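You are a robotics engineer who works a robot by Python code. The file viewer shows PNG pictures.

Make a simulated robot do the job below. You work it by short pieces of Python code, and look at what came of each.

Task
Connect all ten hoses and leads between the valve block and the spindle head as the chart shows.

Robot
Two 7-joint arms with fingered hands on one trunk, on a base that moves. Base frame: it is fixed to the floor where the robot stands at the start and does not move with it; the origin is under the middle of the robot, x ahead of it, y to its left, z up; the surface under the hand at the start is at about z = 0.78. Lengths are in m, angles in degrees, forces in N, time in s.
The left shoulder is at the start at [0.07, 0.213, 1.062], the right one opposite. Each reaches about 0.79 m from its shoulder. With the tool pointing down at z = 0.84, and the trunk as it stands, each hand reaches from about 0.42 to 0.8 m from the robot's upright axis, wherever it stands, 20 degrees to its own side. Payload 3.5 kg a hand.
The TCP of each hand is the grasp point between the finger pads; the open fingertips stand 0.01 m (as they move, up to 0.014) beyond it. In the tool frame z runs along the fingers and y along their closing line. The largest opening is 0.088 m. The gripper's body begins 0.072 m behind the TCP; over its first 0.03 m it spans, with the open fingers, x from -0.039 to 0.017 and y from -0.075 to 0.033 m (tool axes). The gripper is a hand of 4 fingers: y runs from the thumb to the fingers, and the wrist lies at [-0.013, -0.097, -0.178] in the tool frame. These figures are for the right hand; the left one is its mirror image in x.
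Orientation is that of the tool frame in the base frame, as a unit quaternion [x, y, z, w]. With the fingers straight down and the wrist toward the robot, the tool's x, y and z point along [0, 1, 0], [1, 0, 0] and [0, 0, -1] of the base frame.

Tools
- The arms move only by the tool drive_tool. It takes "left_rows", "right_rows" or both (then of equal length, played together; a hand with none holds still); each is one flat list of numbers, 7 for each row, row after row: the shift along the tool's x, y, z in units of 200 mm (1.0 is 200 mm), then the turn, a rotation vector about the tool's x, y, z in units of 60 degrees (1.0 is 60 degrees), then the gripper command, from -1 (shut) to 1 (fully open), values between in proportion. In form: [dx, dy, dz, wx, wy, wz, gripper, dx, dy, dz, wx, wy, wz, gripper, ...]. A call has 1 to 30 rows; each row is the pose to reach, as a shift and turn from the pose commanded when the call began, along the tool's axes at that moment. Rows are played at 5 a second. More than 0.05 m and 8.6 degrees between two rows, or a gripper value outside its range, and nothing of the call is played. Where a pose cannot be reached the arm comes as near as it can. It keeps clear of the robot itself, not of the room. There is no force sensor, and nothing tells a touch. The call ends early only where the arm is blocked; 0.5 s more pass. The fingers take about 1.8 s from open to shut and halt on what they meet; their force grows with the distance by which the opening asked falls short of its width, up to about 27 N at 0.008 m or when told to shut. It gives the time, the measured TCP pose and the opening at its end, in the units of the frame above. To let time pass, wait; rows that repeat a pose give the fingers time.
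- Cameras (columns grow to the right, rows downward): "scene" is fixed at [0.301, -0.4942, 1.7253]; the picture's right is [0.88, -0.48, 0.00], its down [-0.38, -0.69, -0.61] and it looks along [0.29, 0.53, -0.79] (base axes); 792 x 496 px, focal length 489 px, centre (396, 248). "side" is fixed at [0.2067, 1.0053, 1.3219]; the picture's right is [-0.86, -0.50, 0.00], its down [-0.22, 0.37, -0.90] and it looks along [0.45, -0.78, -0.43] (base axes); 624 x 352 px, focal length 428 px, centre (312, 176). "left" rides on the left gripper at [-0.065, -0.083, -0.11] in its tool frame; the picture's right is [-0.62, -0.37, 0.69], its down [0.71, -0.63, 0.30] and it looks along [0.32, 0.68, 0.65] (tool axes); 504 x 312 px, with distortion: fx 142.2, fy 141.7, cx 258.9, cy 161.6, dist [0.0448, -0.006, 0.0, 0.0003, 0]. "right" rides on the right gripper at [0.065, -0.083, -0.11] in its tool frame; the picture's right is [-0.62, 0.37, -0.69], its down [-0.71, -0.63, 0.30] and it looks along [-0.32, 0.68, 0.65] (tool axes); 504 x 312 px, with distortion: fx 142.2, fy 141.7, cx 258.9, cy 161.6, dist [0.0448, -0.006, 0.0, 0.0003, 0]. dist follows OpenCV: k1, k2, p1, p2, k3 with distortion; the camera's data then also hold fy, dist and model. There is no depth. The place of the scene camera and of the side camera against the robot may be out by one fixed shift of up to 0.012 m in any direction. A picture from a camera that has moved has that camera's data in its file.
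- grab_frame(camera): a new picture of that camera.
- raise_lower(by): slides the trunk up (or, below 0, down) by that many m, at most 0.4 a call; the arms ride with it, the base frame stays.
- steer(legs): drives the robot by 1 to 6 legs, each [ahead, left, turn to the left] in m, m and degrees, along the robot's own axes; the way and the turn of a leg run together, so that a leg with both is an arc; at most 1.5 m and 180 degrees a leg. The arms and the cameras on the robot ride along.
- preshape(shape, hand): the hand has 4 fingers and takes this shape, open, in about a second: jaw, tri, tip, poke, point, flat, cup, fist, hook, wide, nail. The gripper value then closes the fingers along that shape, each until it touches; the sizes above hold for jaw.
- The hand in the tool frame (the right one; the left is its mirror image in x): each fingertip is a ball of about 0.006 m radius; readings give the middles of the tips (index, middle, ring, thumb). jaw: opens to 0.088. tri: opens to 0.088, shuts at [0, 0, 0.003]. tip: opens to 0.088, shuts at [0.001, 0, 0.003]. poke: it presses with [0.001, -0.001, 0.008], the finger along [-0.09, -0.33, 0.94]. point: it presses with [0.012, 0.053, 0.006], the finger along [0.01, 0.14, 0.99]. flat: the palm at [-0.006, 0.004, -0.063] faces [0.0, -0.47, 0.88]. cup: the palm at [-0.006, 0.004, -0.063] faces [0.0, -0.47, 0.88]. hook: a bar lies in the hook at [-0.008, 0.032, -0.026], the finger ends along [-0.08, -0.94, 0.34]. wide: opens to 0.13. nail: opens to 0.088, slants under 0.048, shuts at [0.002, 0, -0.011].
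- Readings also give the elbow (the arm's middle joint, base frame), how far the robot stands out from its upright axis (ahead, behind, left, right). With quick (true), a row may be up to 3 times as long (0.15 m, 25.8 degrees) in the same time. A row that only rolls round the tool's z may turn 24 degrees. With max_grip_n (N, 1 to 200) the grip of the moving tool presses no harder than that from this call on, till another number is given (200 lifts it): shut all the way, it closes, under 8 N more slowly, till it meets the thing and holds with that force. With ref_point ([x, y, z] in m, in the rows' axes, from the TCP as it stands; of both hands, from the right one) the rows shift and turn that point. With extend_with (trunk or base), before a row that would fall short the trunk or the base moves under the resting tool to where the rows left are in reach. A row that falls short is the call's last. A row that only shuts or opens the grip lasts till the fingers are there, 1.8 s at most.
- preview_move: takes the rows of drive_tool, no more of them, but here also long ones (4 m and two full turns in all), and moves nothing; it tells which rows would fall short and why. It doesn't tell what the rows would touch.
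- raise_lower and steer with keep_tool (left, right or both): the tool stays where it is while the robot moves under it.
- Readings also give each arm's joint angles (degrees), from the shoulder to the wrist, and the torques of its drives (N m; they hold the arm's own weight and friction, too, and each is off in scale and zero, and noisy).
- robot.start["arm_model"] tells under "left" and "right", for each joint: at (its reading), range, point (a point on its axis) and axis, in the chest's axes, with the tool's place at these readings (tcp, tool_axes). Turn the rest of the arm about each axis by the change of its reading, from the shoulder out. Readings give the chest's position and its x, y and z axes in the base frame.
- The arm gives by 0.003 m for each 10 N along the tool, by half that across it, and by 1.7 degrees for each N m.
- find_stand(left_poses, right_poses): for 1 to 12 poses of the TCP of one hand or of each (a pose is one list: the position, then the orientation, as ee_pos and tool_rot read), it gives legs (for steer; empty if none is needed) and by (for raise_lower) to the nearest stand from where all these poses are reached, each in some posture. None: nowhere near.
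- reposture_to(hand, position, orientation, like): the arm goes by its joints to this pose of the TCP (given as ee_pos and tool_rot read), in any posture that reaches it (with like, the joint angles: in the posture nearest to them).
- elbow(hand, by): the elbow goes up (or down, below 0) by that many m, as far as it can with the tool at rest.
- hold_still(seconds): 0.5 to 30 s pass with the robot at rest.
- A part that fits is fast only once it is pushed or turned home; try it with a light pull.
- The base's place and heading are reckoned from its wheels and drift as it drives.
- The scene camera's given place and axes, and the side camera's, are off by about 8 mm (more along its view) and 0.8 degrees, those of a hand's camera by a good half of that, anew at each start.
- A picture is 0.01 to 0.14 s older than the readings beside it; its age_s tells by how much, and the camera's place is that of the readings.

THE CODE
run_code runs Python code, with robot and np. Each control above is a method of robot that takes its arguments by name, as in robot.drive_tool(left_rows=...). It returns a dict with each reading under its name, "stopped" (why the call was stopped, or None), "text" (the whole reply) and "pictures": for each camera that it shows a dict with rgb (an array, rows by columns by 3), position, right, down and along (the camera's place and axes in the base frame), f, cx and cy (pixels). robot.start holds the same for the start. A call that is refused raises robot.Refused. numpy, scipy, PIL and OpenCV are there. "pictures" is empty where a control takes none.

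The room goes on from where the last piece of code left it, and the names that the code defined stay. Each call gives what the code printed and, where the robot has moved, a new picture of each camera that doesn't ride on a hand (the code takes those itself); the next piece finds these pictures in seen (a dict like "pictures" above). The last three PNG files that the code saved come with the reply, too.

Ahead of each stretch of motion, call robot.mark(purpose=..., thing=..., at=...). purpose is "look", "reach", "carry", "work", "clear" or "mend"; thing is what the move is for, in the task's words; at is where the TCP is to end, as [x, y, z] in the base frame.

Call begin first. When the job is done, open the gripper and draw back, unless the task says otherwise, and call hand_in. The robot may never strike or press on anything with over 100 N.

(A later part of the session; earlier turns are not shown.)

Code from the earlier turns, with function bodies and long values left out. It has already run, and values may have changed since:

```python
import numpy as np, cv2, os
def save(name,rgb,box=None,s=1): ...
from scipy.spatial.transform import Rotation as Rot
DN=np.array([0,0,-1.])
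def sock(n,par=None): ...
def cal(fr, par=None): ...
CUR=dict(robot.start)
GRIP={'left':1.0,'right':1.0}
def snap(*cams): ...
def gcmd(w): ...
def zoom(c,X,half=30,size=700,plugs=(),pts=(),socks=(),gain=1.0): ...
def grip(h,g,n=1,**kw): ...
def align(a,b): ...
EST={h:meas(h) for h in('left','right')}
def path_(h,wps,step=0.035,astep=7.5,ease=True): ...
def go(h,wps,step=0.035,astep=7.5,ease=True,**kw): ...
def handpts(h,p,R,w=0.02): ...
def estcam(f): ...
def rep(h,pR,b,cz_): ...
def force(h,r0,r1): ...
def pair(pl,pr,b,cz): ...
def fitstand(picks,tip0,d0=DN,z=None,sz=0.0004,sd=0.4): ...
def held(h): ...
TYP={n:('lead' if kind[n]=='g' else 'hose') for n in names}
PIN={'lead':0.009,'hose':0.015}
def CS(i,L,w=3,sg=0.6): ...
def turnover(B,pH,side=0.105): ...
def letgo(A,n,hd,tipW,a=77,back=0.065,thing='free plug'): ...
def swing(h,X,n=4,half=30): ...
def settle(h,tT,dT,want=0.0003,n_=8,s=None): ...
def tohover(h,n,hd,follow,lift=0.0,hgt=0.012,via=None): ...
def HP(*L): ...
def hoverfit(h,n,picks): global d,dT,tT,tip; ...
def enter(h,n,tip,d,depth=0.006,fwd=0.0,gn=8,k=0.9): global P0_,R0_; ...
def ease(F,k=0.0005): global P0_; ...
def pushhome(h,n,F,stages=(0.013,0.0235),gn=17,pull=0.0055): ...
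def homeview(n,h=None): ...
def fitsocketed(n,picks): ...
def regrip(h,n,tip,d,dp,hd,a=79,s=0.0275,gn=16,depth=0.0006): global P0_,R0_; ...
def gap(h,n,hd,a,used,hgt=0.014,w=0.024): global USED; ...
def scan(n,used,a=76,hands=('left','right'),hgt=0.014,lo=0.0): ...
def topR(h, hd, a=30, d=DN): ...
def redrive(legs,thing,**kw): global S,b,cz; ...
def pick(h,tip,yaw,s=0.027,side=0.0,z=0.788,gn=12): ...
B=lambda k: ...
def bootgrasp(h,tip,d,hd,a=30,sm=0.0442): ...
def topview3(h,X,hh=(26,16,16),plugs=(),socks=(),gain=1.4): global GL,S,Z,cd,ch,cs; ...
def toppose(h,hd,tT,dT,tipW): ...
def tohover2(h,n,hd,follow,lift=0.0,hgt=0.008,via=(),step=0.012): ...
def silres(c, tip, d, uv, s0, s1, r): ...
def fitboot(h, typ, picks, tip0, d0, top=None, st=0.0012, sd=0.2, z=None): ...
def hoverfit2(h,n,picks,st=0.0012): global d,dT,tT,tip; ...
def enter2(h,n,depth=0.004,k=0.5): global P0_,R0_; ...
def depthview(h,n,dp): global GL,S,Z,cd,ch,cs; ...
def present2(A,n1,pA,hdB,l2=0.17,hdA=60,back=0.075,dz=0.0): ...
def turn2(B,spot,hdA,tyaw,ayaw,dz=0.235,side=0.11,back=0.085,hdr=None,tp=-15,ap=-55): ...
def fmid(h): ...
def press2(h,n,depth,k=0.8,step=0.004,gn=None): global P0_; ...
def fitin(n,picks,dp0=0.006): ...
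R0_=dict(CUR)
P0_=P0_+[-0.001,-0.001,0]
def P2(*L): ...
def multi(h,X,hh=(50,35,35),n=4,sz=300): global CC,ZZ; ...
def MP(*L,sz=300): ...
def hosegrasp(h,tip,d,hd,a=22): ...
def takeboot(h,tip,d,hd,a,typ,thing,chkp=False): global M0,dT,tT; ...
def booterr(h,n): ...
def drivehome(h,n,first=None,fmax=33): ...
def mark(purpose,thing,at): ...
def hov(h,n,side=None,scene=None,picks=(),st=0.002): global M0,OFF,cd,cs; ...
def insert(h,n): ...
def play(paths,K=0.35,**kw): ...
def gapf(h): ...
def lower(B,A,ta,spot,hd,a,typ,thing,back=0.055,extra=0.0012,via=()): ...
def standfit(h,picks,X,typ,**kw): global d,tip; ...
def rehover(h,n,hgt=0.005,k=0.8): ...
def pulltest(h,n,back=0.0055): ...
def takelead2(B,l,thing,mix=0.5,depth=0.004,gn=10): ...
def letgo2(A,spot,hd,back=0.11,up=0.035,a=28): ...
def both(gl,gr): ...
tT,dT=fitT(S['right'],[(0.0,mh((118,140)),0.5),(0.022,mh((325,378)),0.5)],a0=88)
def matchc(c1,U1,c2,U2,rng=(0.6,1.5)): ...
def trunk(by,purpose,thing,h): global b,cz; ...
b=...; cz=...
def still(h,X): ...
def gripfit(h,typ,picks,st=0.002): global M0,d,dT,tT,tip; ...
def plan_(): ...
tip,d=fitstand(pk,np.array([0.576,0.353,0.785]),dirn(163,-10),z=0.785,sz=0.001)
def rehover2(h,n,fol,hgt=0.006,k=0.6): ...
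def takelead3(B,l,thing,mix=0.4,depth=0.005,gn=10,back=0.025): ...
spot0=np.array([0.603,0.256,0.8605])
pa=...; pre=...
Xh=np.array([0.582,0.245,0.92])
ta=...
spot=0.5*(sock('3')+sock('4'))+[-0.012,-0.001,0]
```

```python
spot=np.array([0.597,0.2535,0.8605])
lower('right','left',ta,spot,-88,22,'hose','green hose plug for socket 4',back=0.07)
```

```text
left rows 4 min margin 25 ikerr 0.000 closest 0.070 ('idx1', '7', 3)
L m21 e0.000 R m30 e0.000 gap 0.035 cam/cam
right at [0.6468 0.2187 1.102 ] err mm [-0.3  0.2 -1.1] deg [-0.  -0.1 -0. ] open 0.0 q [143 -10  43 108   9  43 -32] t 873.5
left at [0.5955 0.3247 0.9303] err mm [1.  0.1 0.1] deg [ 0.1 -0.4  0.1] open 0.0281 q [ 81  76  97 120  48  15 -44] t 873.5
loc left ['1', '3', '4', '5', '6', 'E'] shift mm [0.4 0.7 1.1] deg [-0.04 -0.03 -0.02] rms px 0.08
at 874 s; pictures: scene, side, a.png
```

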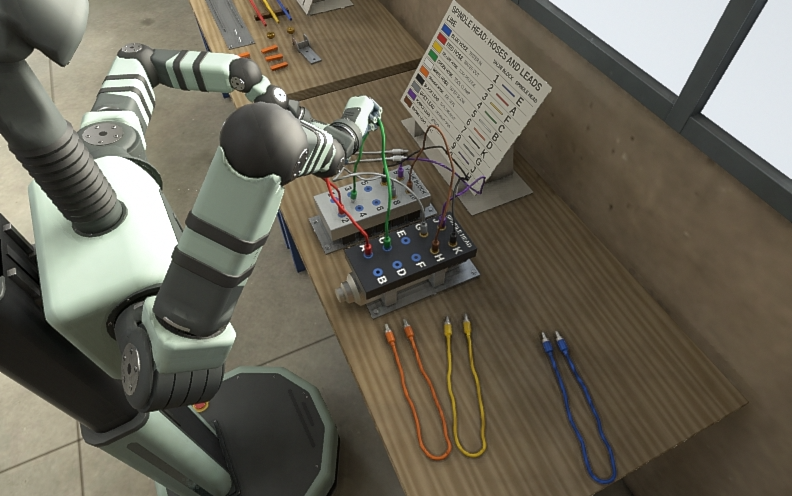

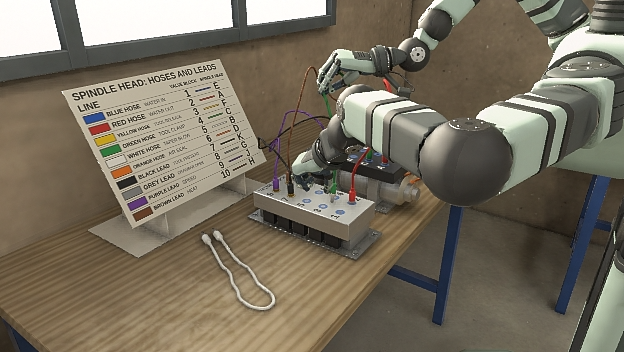

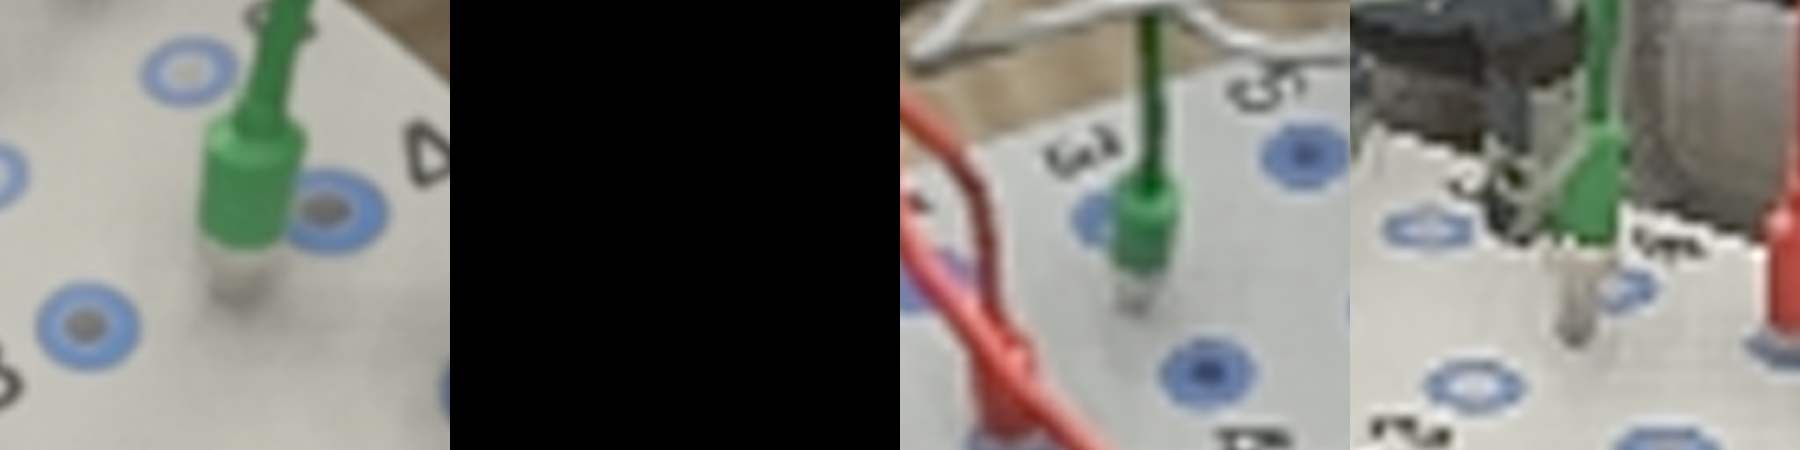

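```python
standfit('left',[(0,0,235,288,0.7),(0,0.022,246,218,0.5),(0,0.043,255,140,0.5),(2,0,1135,303,0.6),(2,0.043,1148,198,0.6),(3,0,1577,342,0.6),(3,0.022,1588,238,0.6),(3,0.043,1598,135,0.8)],spot,'hose',z=spot[2],sz=0.001); s_=still('left',tip-0.03*d); print(s_)
pg,Rg=bootgrasp('left',tip,d,-88,22,0.0492); print(pair((pg,Rg),EST['right'],b,cz)[0],rep('left',(pg,Rg),b,cz))
if s_>0.97: takeboot('left',tip,d,-88,22,'hose','green hose plug for socket 4'); print(gapf('left'))
```

```text
res [ 0.  -0.2  0.4 -0.3  0.3  0.6 -0.2  0.3  1.2 -0.3 -0.9 -0.  -0.2 -0.5 -0.3 -0.7 -0.1] sd mm [0.7 0.7 0.6] deg [1.5 1.1] tip [0.5974 0.2528 0.8605] d [-0.04   0.172 -0.984] lean 10
0.9997078332487953
L m22 e0.000 R m30 e0.000 gap 0.022 cam/cam m22 0.006 th1/2
left at [0.5983 0.2442 0.9143] err mm [-1.2 -0.3 -0.2] deg [ 0.1  0.  -0.1] open 0.0215 q [ 85  54  95 120  67  30 -26] t 876.0
left open 0.0032 tips [[-0.0071, 0.0082, 0.0031], [0.0003, -0.007, 0.0017]] t 877.5
[[-0.0071, 0.0082, 0.0031], [0.0073, 0.0067, 0.0029], [0.0215, -0.0048, -0.0502], [0.0003, -0.007, 0.0017]]
loc left ['3', '4', '6'] shift mm [ 0.1 -0.  -0.1] deg [ 0.01  0.   -0.03] rms px 0.12
14.4
at 877 s; pictures: scene, side, b.png, a.png
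```

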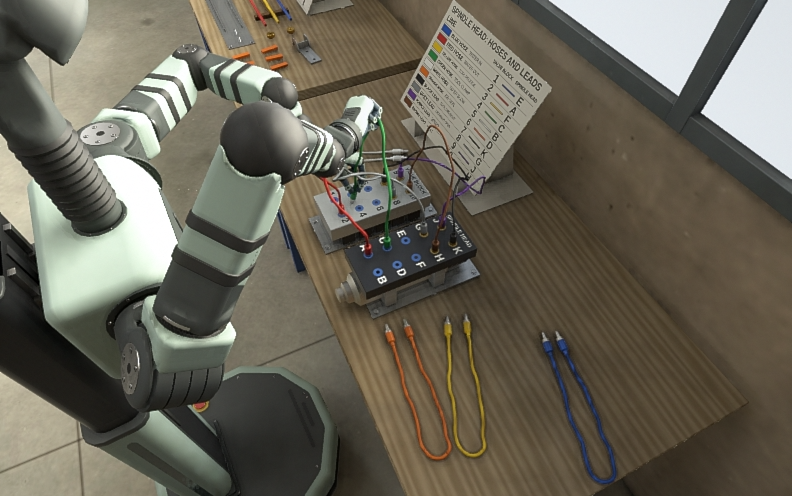

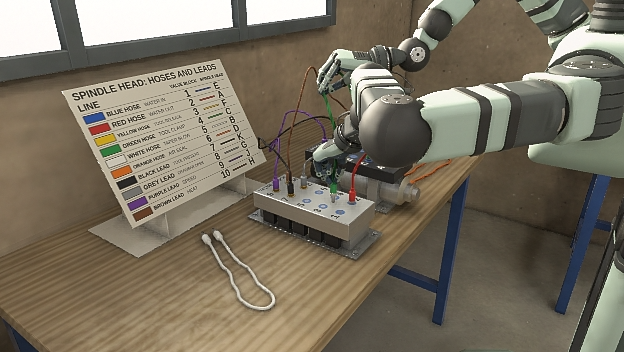

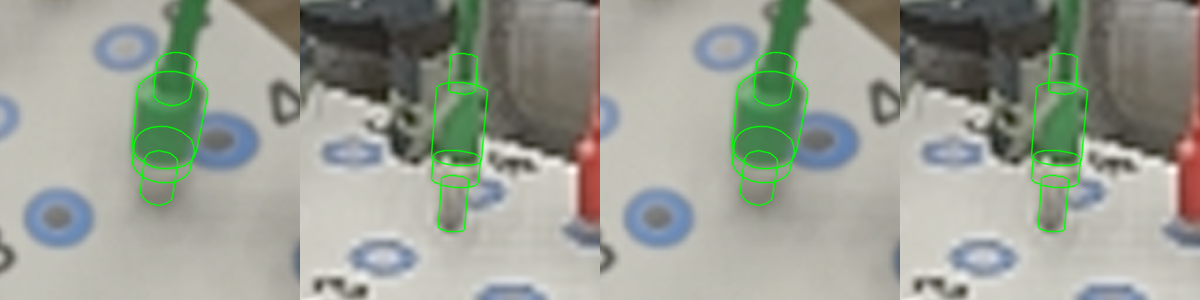

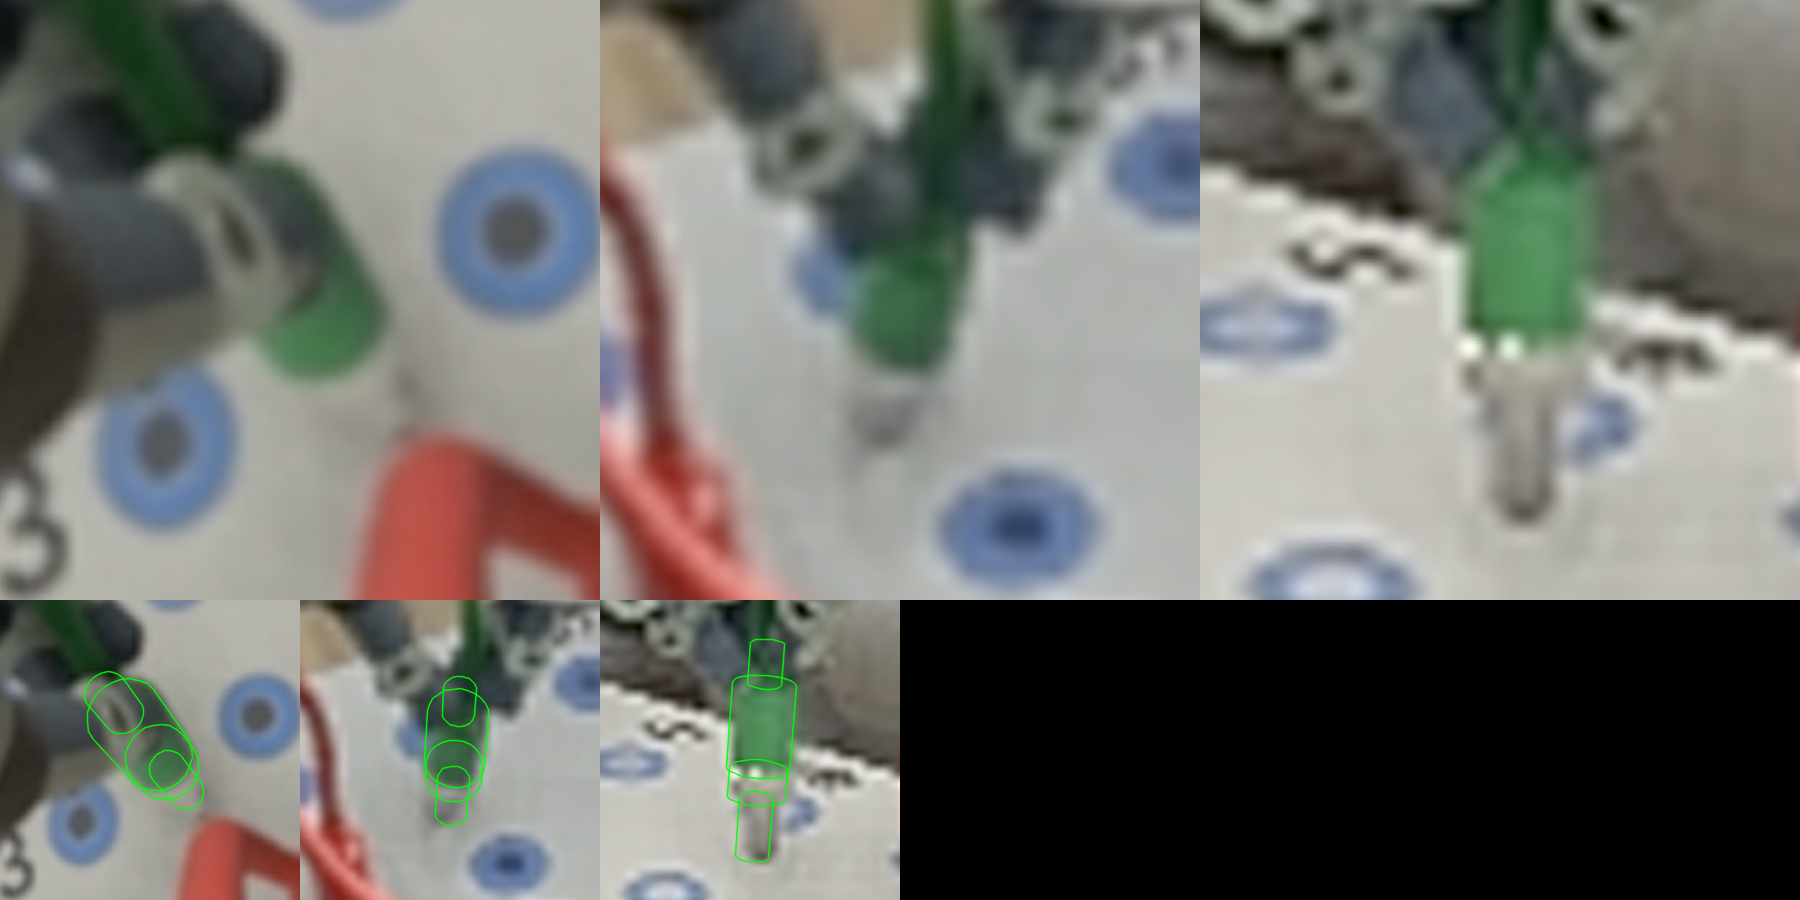

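```python
gripfit('left','hose',[(0,'s',322,200,0.5),(0,'s',368,270,0.5),(0,0.022,322,315,0.6),(1,0,882,425,0.7),(1,0.022,903,325,0.7),(2,0,1523,515,0.5),(2,0.022,1525,335,0.5),(2,0.043,1530,170,0.7)])
pH_,RH_=toppose('left',-90,tT,dT,sock('4')+[0,0,0.008]); print(pH_-EST['left'][0],rep('left',(pH_,RH_),b,cz)); RR=EST['right'][1]
for fol in ([0,-0.025,-0.02],[-0.01,-0.03,-0.022],[0.0,-0.04,-0.025],[-0.015,-0.045,-0.025]):
    pr=EST['right'][0]+fol
    print(fol,'%.3f %.3f'%(np.linalg.norm(pr-sock('4')-[0,0,0.038]),np.linalg.norm(pr-sock('C')-[0,0,0.04])),pair((pH_,RH_),(pr,RR),b,cz)[0],handpts('right',pr,RR)[0][-1].round(3))
```

```text
res [ 0.1 -0.2 -0.1  0.  -0.  -0.5 -0.6  0.6  0.2  0.4 -0.2  0.1 -0.2 -0.2  0.   0.1 -0.1 -0.3] sd mm [0.9 0.9 0.7] deg [2.  1.7] d [-0.094  0.17  -0.981]
tipT [19.3 -2.4 50.7] [ 0.37 -0.05  0.93]
[ 0.0023 -0.014   0.0083] m20 0.001 th1/2
[0, -0.025, -0.02] 0.193 0.200 L m20 e0.000 R m33 e0.000 gap 0.024 cam/cam [0.486 0.155 1.083]
[-0.01, -0.03, -0.022] 0.190 0.193 L m20 e0.000 R m30 e0.000 gap 0.030 cam/cam [0.476 0.15  1.081]
[0.0, -0.04, -0.025] 0.192 0.187 L m20 e0.000 R m30 e0.000 gap 0.035 cam/cam [0.486 0.14  1.078]
[-0.015, -0.045, -0.025] 0.190 0.180 L m20 e0.000 R m27 e0.000 gap 0.044 cam/cam [0.471 0.135 1.078]
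at 877 s; pictures: none, as the robot has not moved
```

```python
tohover2('left','4',-90,np.array([-0.01,-0.033,-0.022]),lift=0.007)
```

```text
left at [0.6014 0.2305 0.9218] err mm [-0.4  0.1 -0.9] deg [0.  0.1 0.3] open 0.0 q [ 80  62  97 123  50  29 -35] t 879.2
right at [0.6382 0.1864 1.0811] err mm [1.1 0.9 0.4] deg [-0. -0.  0.] open 0.0 q [142  -7  37 114   2  49 -36] t 879.2
loc left ['1', '3', '4'] shift mm [ 0.   0.6 -0.3] deg [ 0.02  0.01 -0.01] rms px 0.06
[[-0.0066, 0.0057, 0.0041], [0.0084, 0.0053, 0.004], [0.0213, -0.0053, -0.048], [0.0002, -0.0098, 0.0026]]
at 879 s; pictures: scene, side, a.png
```

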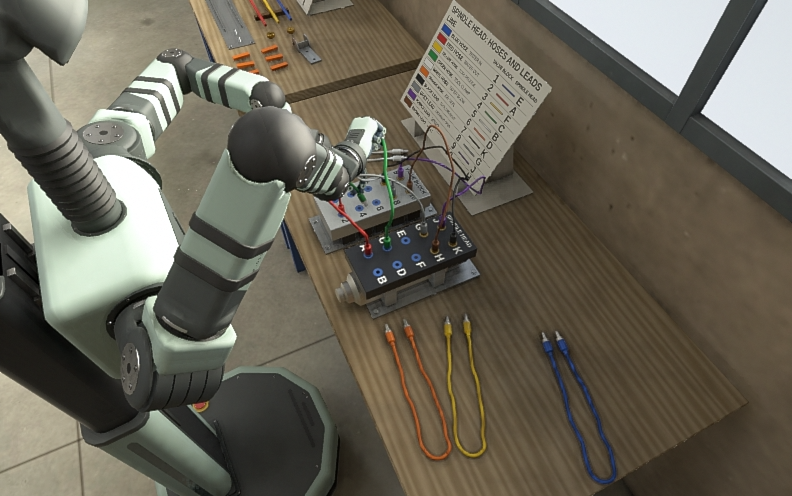

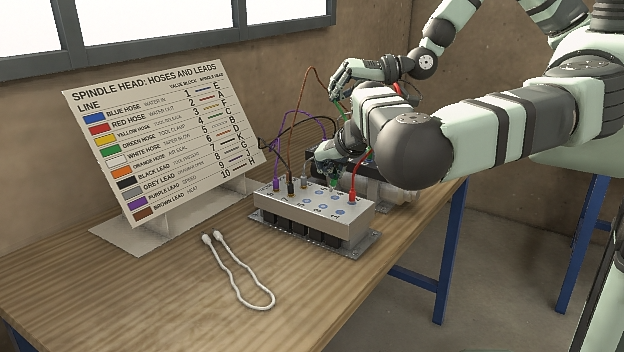

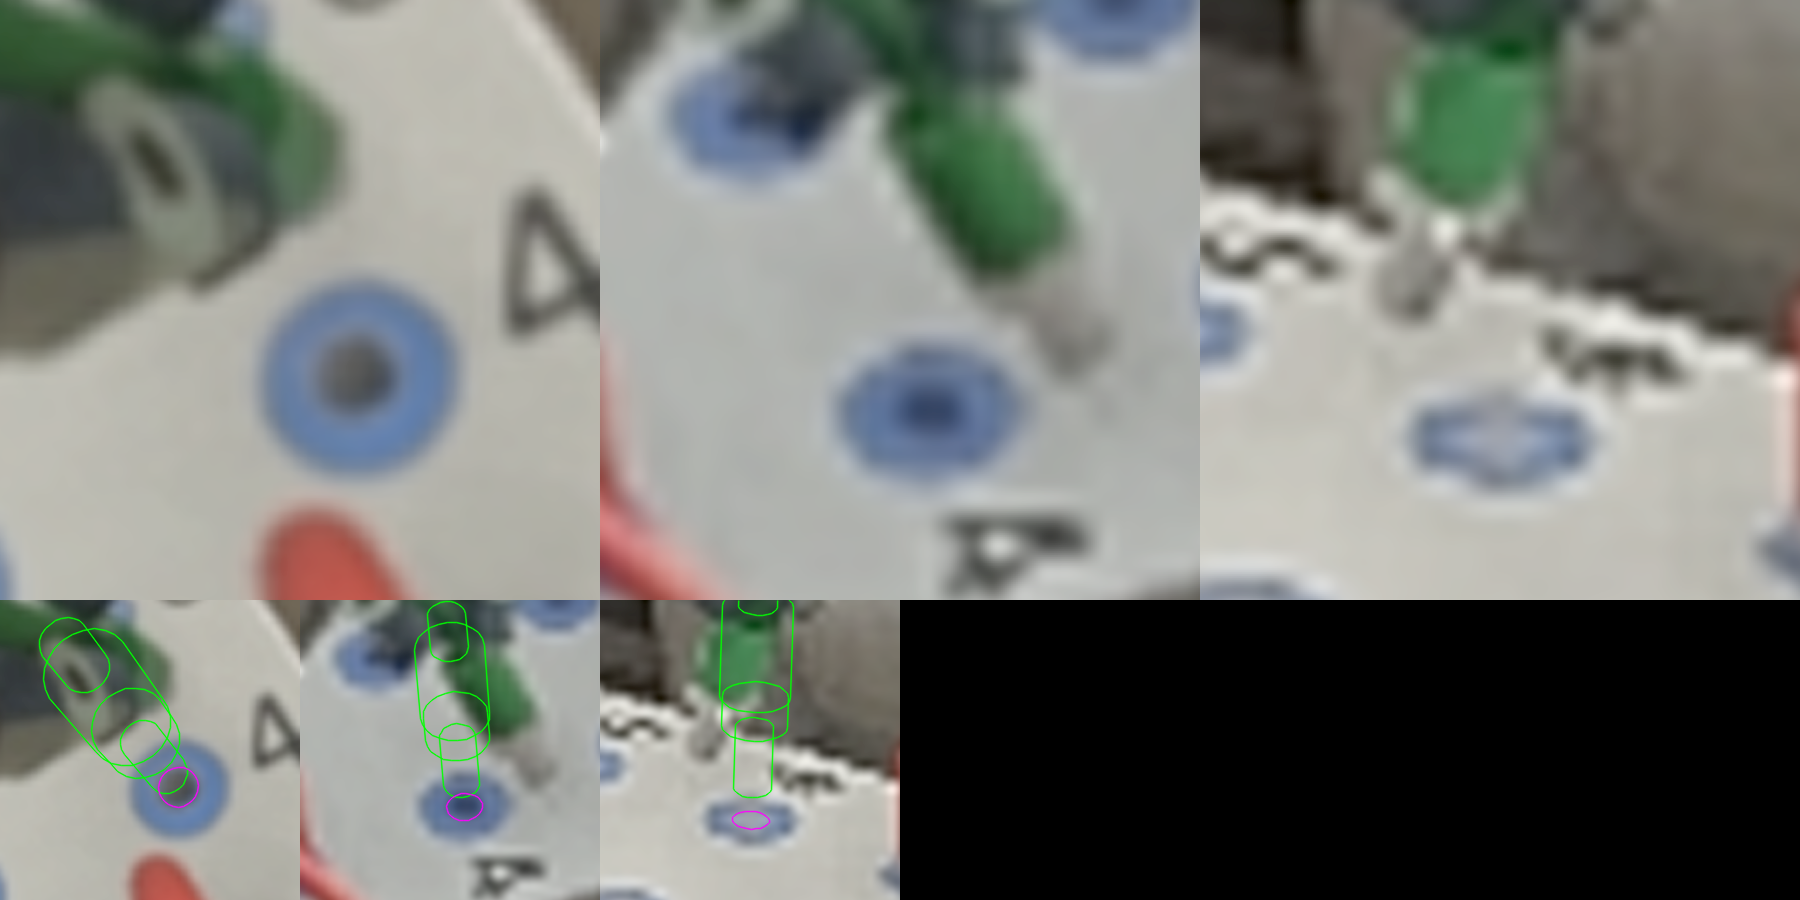

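```python
hov('left','4',side=(1500,441),scene=(931,410),picks=[(0,'s',285,75,0.7),(0,0.022,280,152,1.0),(1,0,1078,353,0.7),(1,0.022,1012,238,0.6),(1,0.043,945,125,0.8),(2,0,1408,298,0.6),(2,0.022,1458,172,0.6),(2,0.043,1485,75,0.9)])
print(np.degrees(np.arccos(-d[2])))
S=snap(); Xm=np.array([0.61,0.22,0.99]); save('b.png',np.hstack([zoom(cal(S['side']),Xm,60,600,gain=1.3)[0],zoom(cal(S['scene']),Xm,55,600,gain=1.3)[0],zoom(estcam(S['left']),Xm,150,600,gain=1.3)[0]]))
```

```text
res [-0.  -0.2 -1.6  0.  -0.4 -1.1 -0.   0.6  0.8 -0.3 -0.1 -0.9 -0.8  0.4  1.2 -0.2 -0.1  0.7 -2.4] sd mm [0.9 1.2 0.8] deg [2.4 2.4] d [ 0.3   -0.17  -0.939]
offset mm [15.4 -8.7  7.3] tipT [11.1 13.1 55. ] dT [0.2  0.25 0.95]
20.18400639861908
at 879 s; pictures: a.png, c.png, b.png
```

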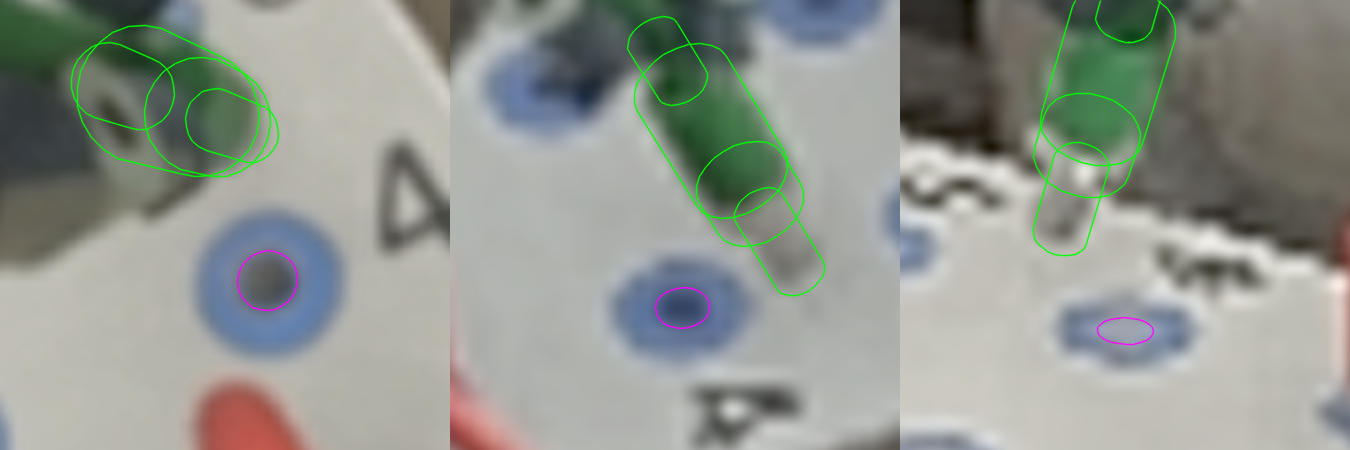

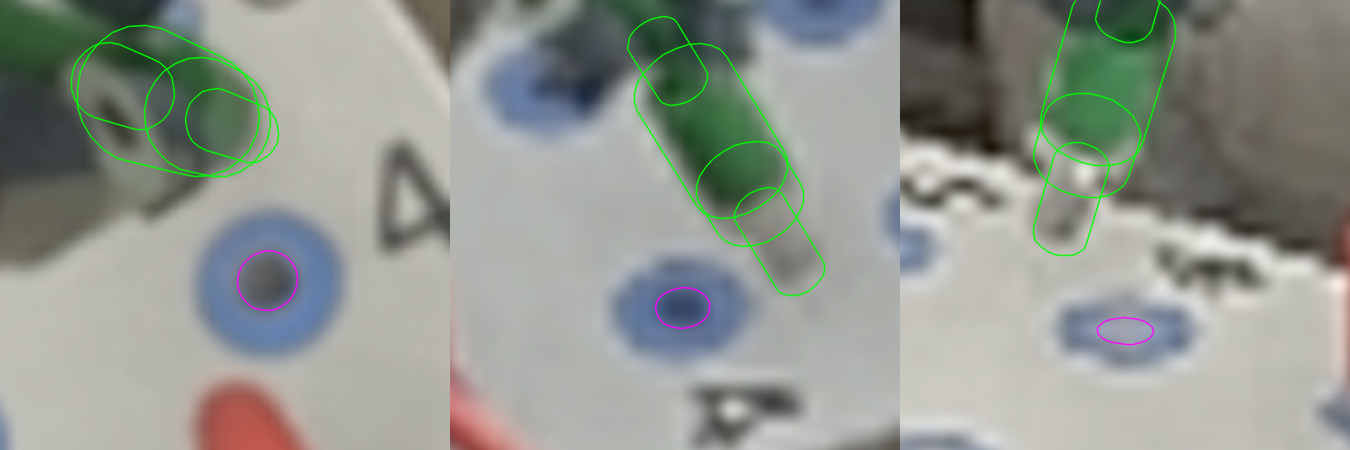

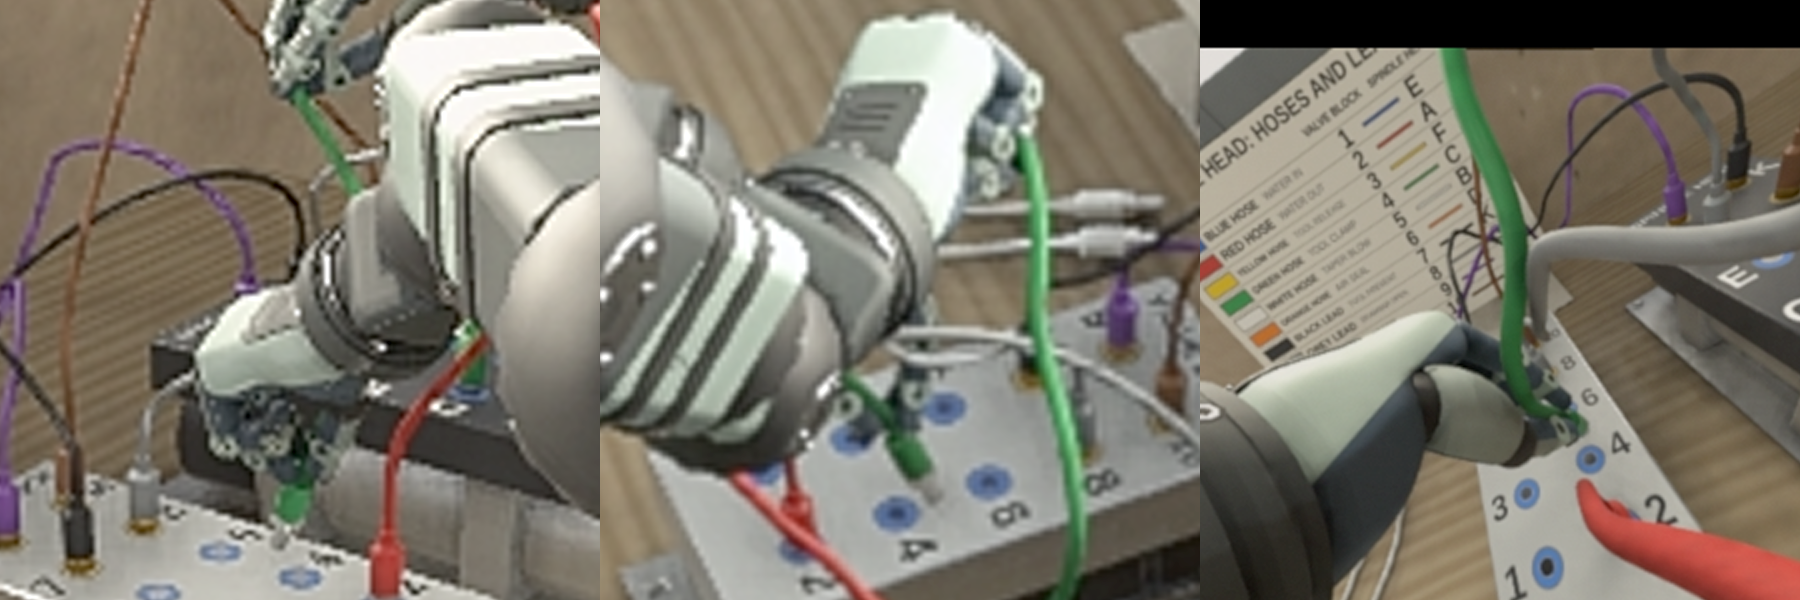

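```python
mark('carry','plug to socket 4',EST['left'][0]); go('right',[(EST['right'][0]+[0.004,0.004,0.021],None,None)],step=0.008)
p,R=EST['left']; topview3('left',sock('4')+[0,0,0.016],hh=(22,14,14),plugs=[(p+R@tT,R@dT,'hose')],socks=['4']); print(CUR['left_fingertips'])
```

```text
right at [0.6409 0.19   1.1019] err mm [-0.6  0.2 -0. ] deg [-0.  0.  0.] open 0.0 q [145  -6  39 113   4  46 -35] t 880.7
loc left ['1', '3', 'E'] shift mm [ 0.  -0.4  0.4] deg [-0.04 -0.01  0.02] rms px 0.04
[[-0.0066, 0.0057, 0.0041], [0.0084, 0.0053, 0.004], [0.0213, -0.0053, -0.048], [-0.0004, -0.0078, 0.0036]]
at 881 s; pictures: scene, side, a.png
```

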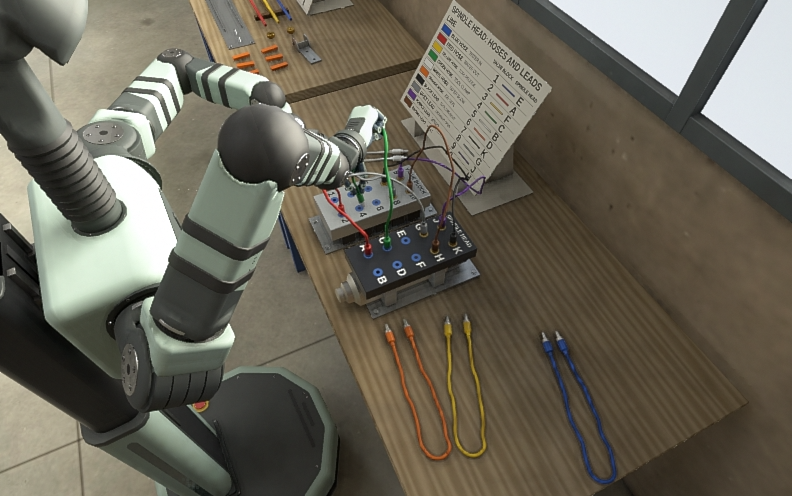

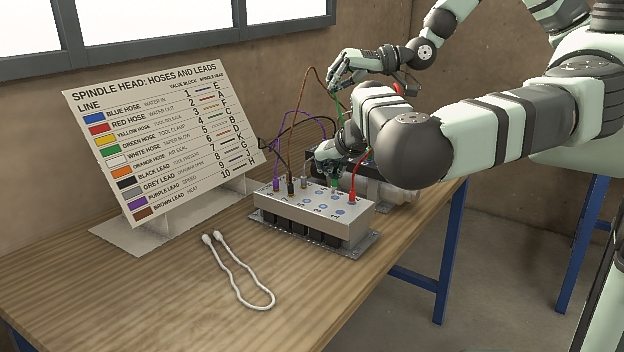

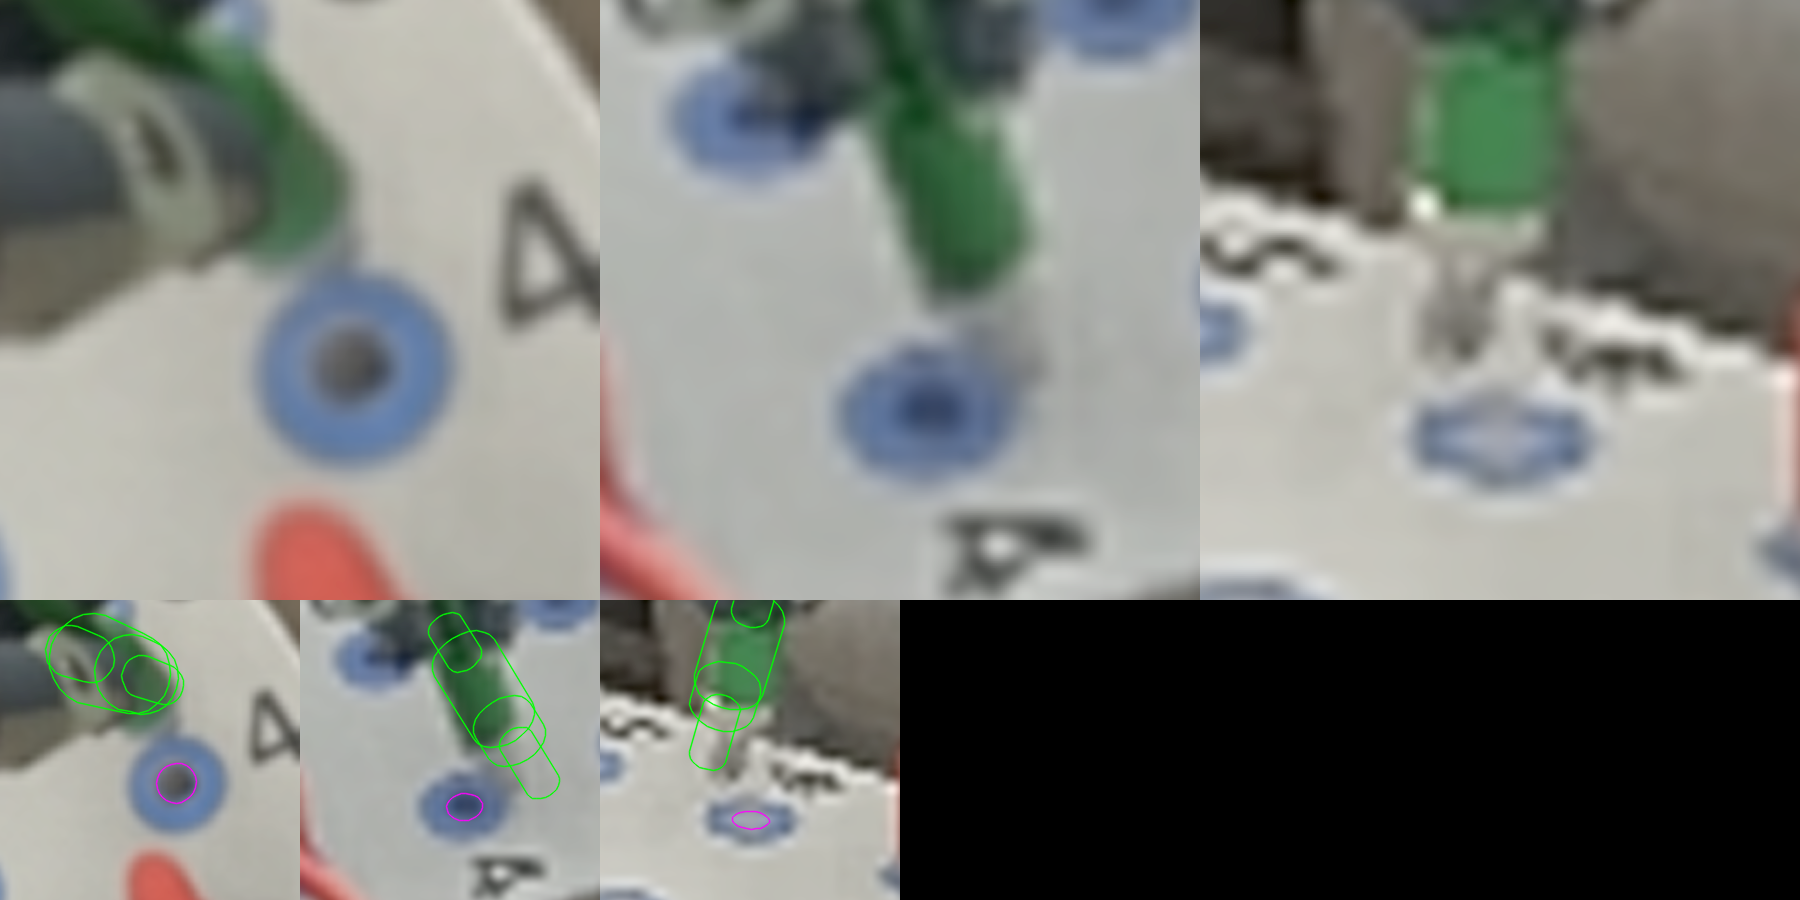

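```python
hov('left','4',side=(1500,441),scene=(930,410),picks=[(0,'s',290,100,0.6),(0,'s',330,152,0.6),(0,0.022,278,195,0.8),(1,0,1006,368,0.8),(1,0.022,972,250,0.6),(1,0.043,932,130,0.8),(2,0,1458,345,0.7),(2,0.022,1482,198,0.6),(2,0.043,1495,62,0.9)])
print(np.degrees(np.arccos(-d[2])))
rehover2('left','4',np.array([-0.004,0.002,-0.002]),hgt=0.005,k=0.6)
```

```text
res [ 0.  -0.  -0.3  0.   0.2 -0.8 -0.8 -0.   0.7  0.9 -0.3 -0.1 -0.8 -0.7 -0.3  1.2 -0.1  0.   0.6 -1.2] sd mm [1.  1.1 0.8] deg [2.3 2.2] d [ 0.167 -0.095 -0.981]
offset mm [ 8.5 -5.2  4.9] tipT [15.6  6.1 55.8] dT [0.28 0.11 0.95]
11.06549437860364
left at [0.599  0.233  0.9233] err mm [-0.1  0.5 -0.2] deg [-0.1 -0.1  0.2] open 0.0 q [ 84  58  96 120  60  24 -29] t 881.8
right at [0.6387 0.1918 1.1008] err mm [ 1.4 -0.1  1. ] deg [ 0.  0. -0.] open 0.0 q [145  -7  40 114   4  46 -34] t 881.8
loc left ['1', '3', '4', 'E', 'F'] shift mm [ 0.2 -0.3  0.3] deg [-0.04 -0.01  0.02] rms px 0.08
[[-0.0066, 0.0057, 0.0041], [0.0084, 0.0053, 0.004], [0.0213, -0.0053, -0.048], [-0.0004, -0.0078, 0.0036]]
at 882 s; pictures: scene, side, c.png, a.png
```

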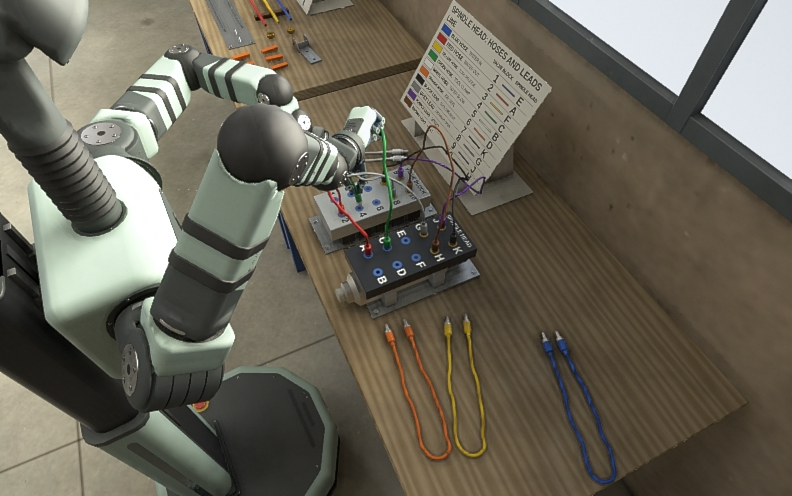

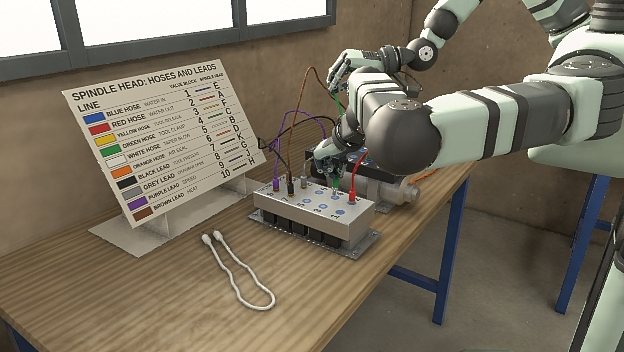

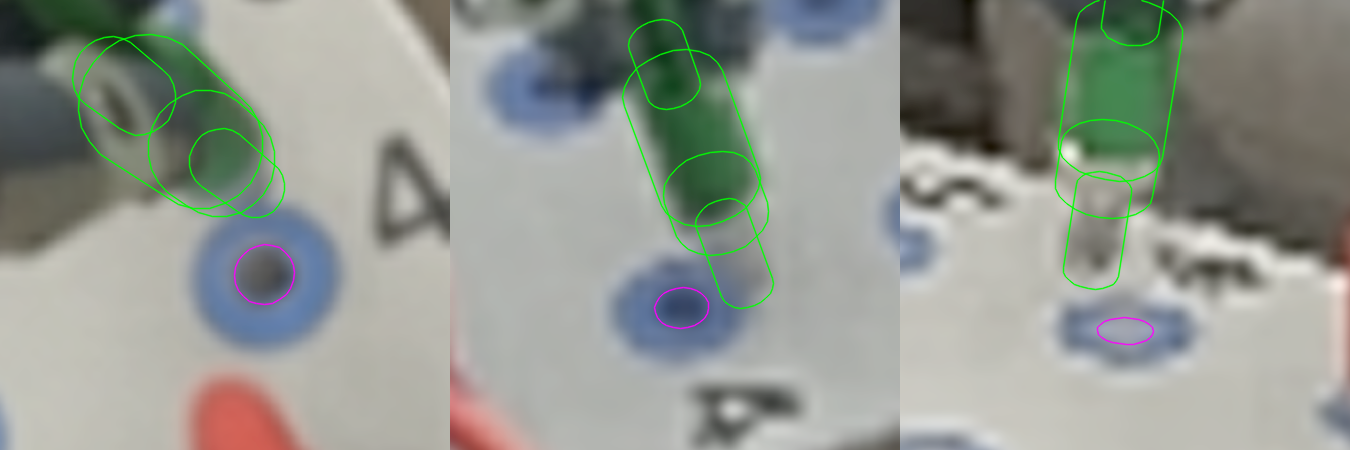

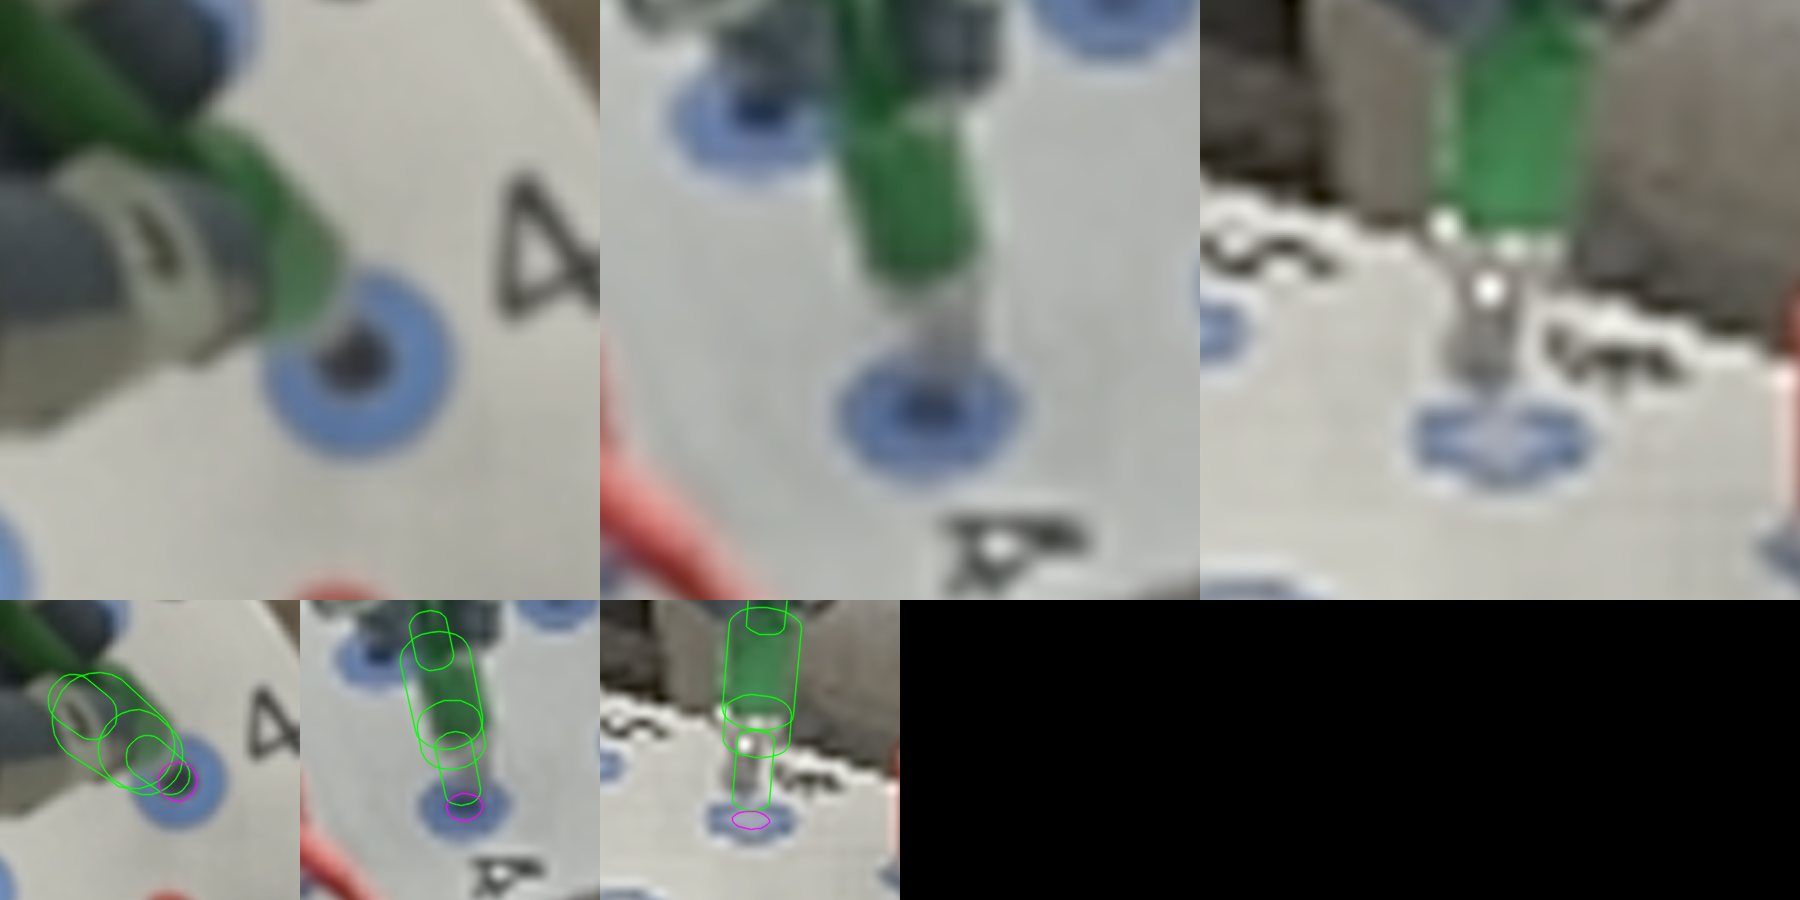

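```python
def enter3(h,n,depth=0.006,k=0.7,extra=0.007):
    global R0_,P0_
    o='left' if h=='right' else 'right'
    p,R=EST[h]; Q=Rot.from_rotvec(k*Rot.from_matrix(align(d,DN)).as_rotvec()).as_matrix(); R2=Q@R; P0_=sock(n)-R2@tT; R0_=dict(CUR)
    mark('work','plug into socket '+n,P0_-[0,0,PIN[TYP[n]]])
    pa=path_(h,[(P0_+[0,0,0.003],R2,None),(P0_-[0,0,depth],R2,None)],step=0.004,astep=3,ease=False)
    po=[(EST[o][0]+x[0]-p-[0,0,extra*(i==len(pa)-1)],EST[o][1],GRIP[o]) for i,x in enumerate(pa)]
    play({h:pa,o:po},K=0)
    print('force',force(h,R0_,CUR)[0],(np.array(CUR[h+'_fingertips'])[[0,1,3]]*1000).round(1).tolist())
    topview3(h,sock(n)+[0,0,0.012],hh=(22,14,14),plugs=[(sock(n)-[0,0,0.003],DN,TYP[n])],socks=[n])
def insert3(h,n,**kw):
    if np.linalg.norm((tip-sock(n))[:2])>0.005 or d[2]>-0.99: print('check first'); return
    enter3(h,n,**kw); e=booterr(h,n); print(e*1000)
    if e[2]<-0.002: return drivehome(h,n)
hov('left','4',side=(1500,441),scene=(930,410),picks=[(0,'s',275,168,0.6),(0,'s',322,228,0.6),(0,0.022,274,275,0.8),(1,0,945,372,0.8),(1,0.022,920,248,0.6),(1,0.043,893,130,0.8),(2,0,1483,385,0.7),(2,0.022,1505,220,0.6),(2,0.043,1521,62,0.9)])
insert3('left','4')
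```

```text
res [ 0.2 -0.4 -0.4  0.   0.2 -1.  -0.6  0.2  0.2  0.2 -0.4 -0.2 -0.6 -0.8 -0.1  0.8 -0.1  0.1  0.2 -0.6] sd mm [1.  1.1 0.8] deg [2.1 2.1] d [ 0.105 -0.024 -0.994]
offset mm [ 2.5 -0.2  4.5] tipT [15.7  8.4 56.4] dT [0.3  0.15 0.94]
left at [0.6008 0.2319 0.9154] err mm [-0.2  0.3  1.9] deg [ 0.  -0.  -0.4] open 0.0 q [ 84  54  97 116  64  21 -28] t 883.0
right at [0.6403 0.1901 1.0831] err mm [ 0.7 -1.   0.1] deg [-0.1 -0.   0. ] open 0.0 q [143  -8  38 113   3  48 -35] t 883.0
force [ 0.6 -0.4 -3.5] [[-6.6, 5.7, 4.1], [7.7, 3.7, 3.0], [-0.4, -7.8, 3.6]]
loc left ['1', '3', 'E', 'F'] shift mm [0.3 0.2 2.6] deg [ 0.05 -0.03 -0.41] rms px 0.06
[-1.9663 -0.0182 -3.3836]
cmd 18 force [  0.8  -2.1 -12.2] depth [-1.3 -0.1 10. ] open 0.0001 [[-6.8, 6.0, 3.4], [7.9, -0.4, -0.2], [1.3, -8.9, 2.7]] t 883.8
   boot off / tip depth mm [-0.2  1.1 -8. ]
cmd 26 force [  1.8  -1.8 -21. ] depth [-1.6  1.3 11.3] open 0.0012 [[-6.3, 4.0, 3.3], [8.2, -2.6, -1.2], [1.4, -11.3, 3.9]] t 884.6
   boot off / tip depth mm [-2.  -1.1 -9.5]
cmd 34 force [ 0.4 -0.1 -2.8] depth [-0.6 -0.5 32.6] open 0.0003 [[-8.5, 8.2, 3.9], [7.8, 2.0, 2.2], [1.7, -12.1, 3.3]] t 885.5
   boot off / tip depth mm [  0.    0.2 -31.4]
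cmd 41 force [-0.3  0.7 -2.9] depth [-0.2  1.6 39.3] open 0.0 [[-8.0, 10.1, 4.5], [8.5, 4.1, 2.9], [1.8, -10.8, 3.1]] t 886.8
   boot off / tip depth mm [  1.2  -1.2 -38.7]
cmd 48 force [-0.8  0.4 -3.2] depth [-0.6  0.8 46. ] open 0.0 [[-8.4, 8.9, 4.6], [8.5, 4.1, 2.9], [1.2, -8.2, 3.3]] t 887.7
   boot off / tip depth mm [  1.6   0.1 -45.5]
cmd 55 force [-5.   0.8 -8.4] depth [-2.1  1.6 48.7] open 0.0002 [[-8.4, 8.9, 4.6], [7.8, 2.5, 2.5], [0.8, -8.0, 3.4]] t 888.4
   boot off / tip depth mm [  1.6  -1.  -48. ]
at 888 s; pictures: scene, side, c.png, a.png
```

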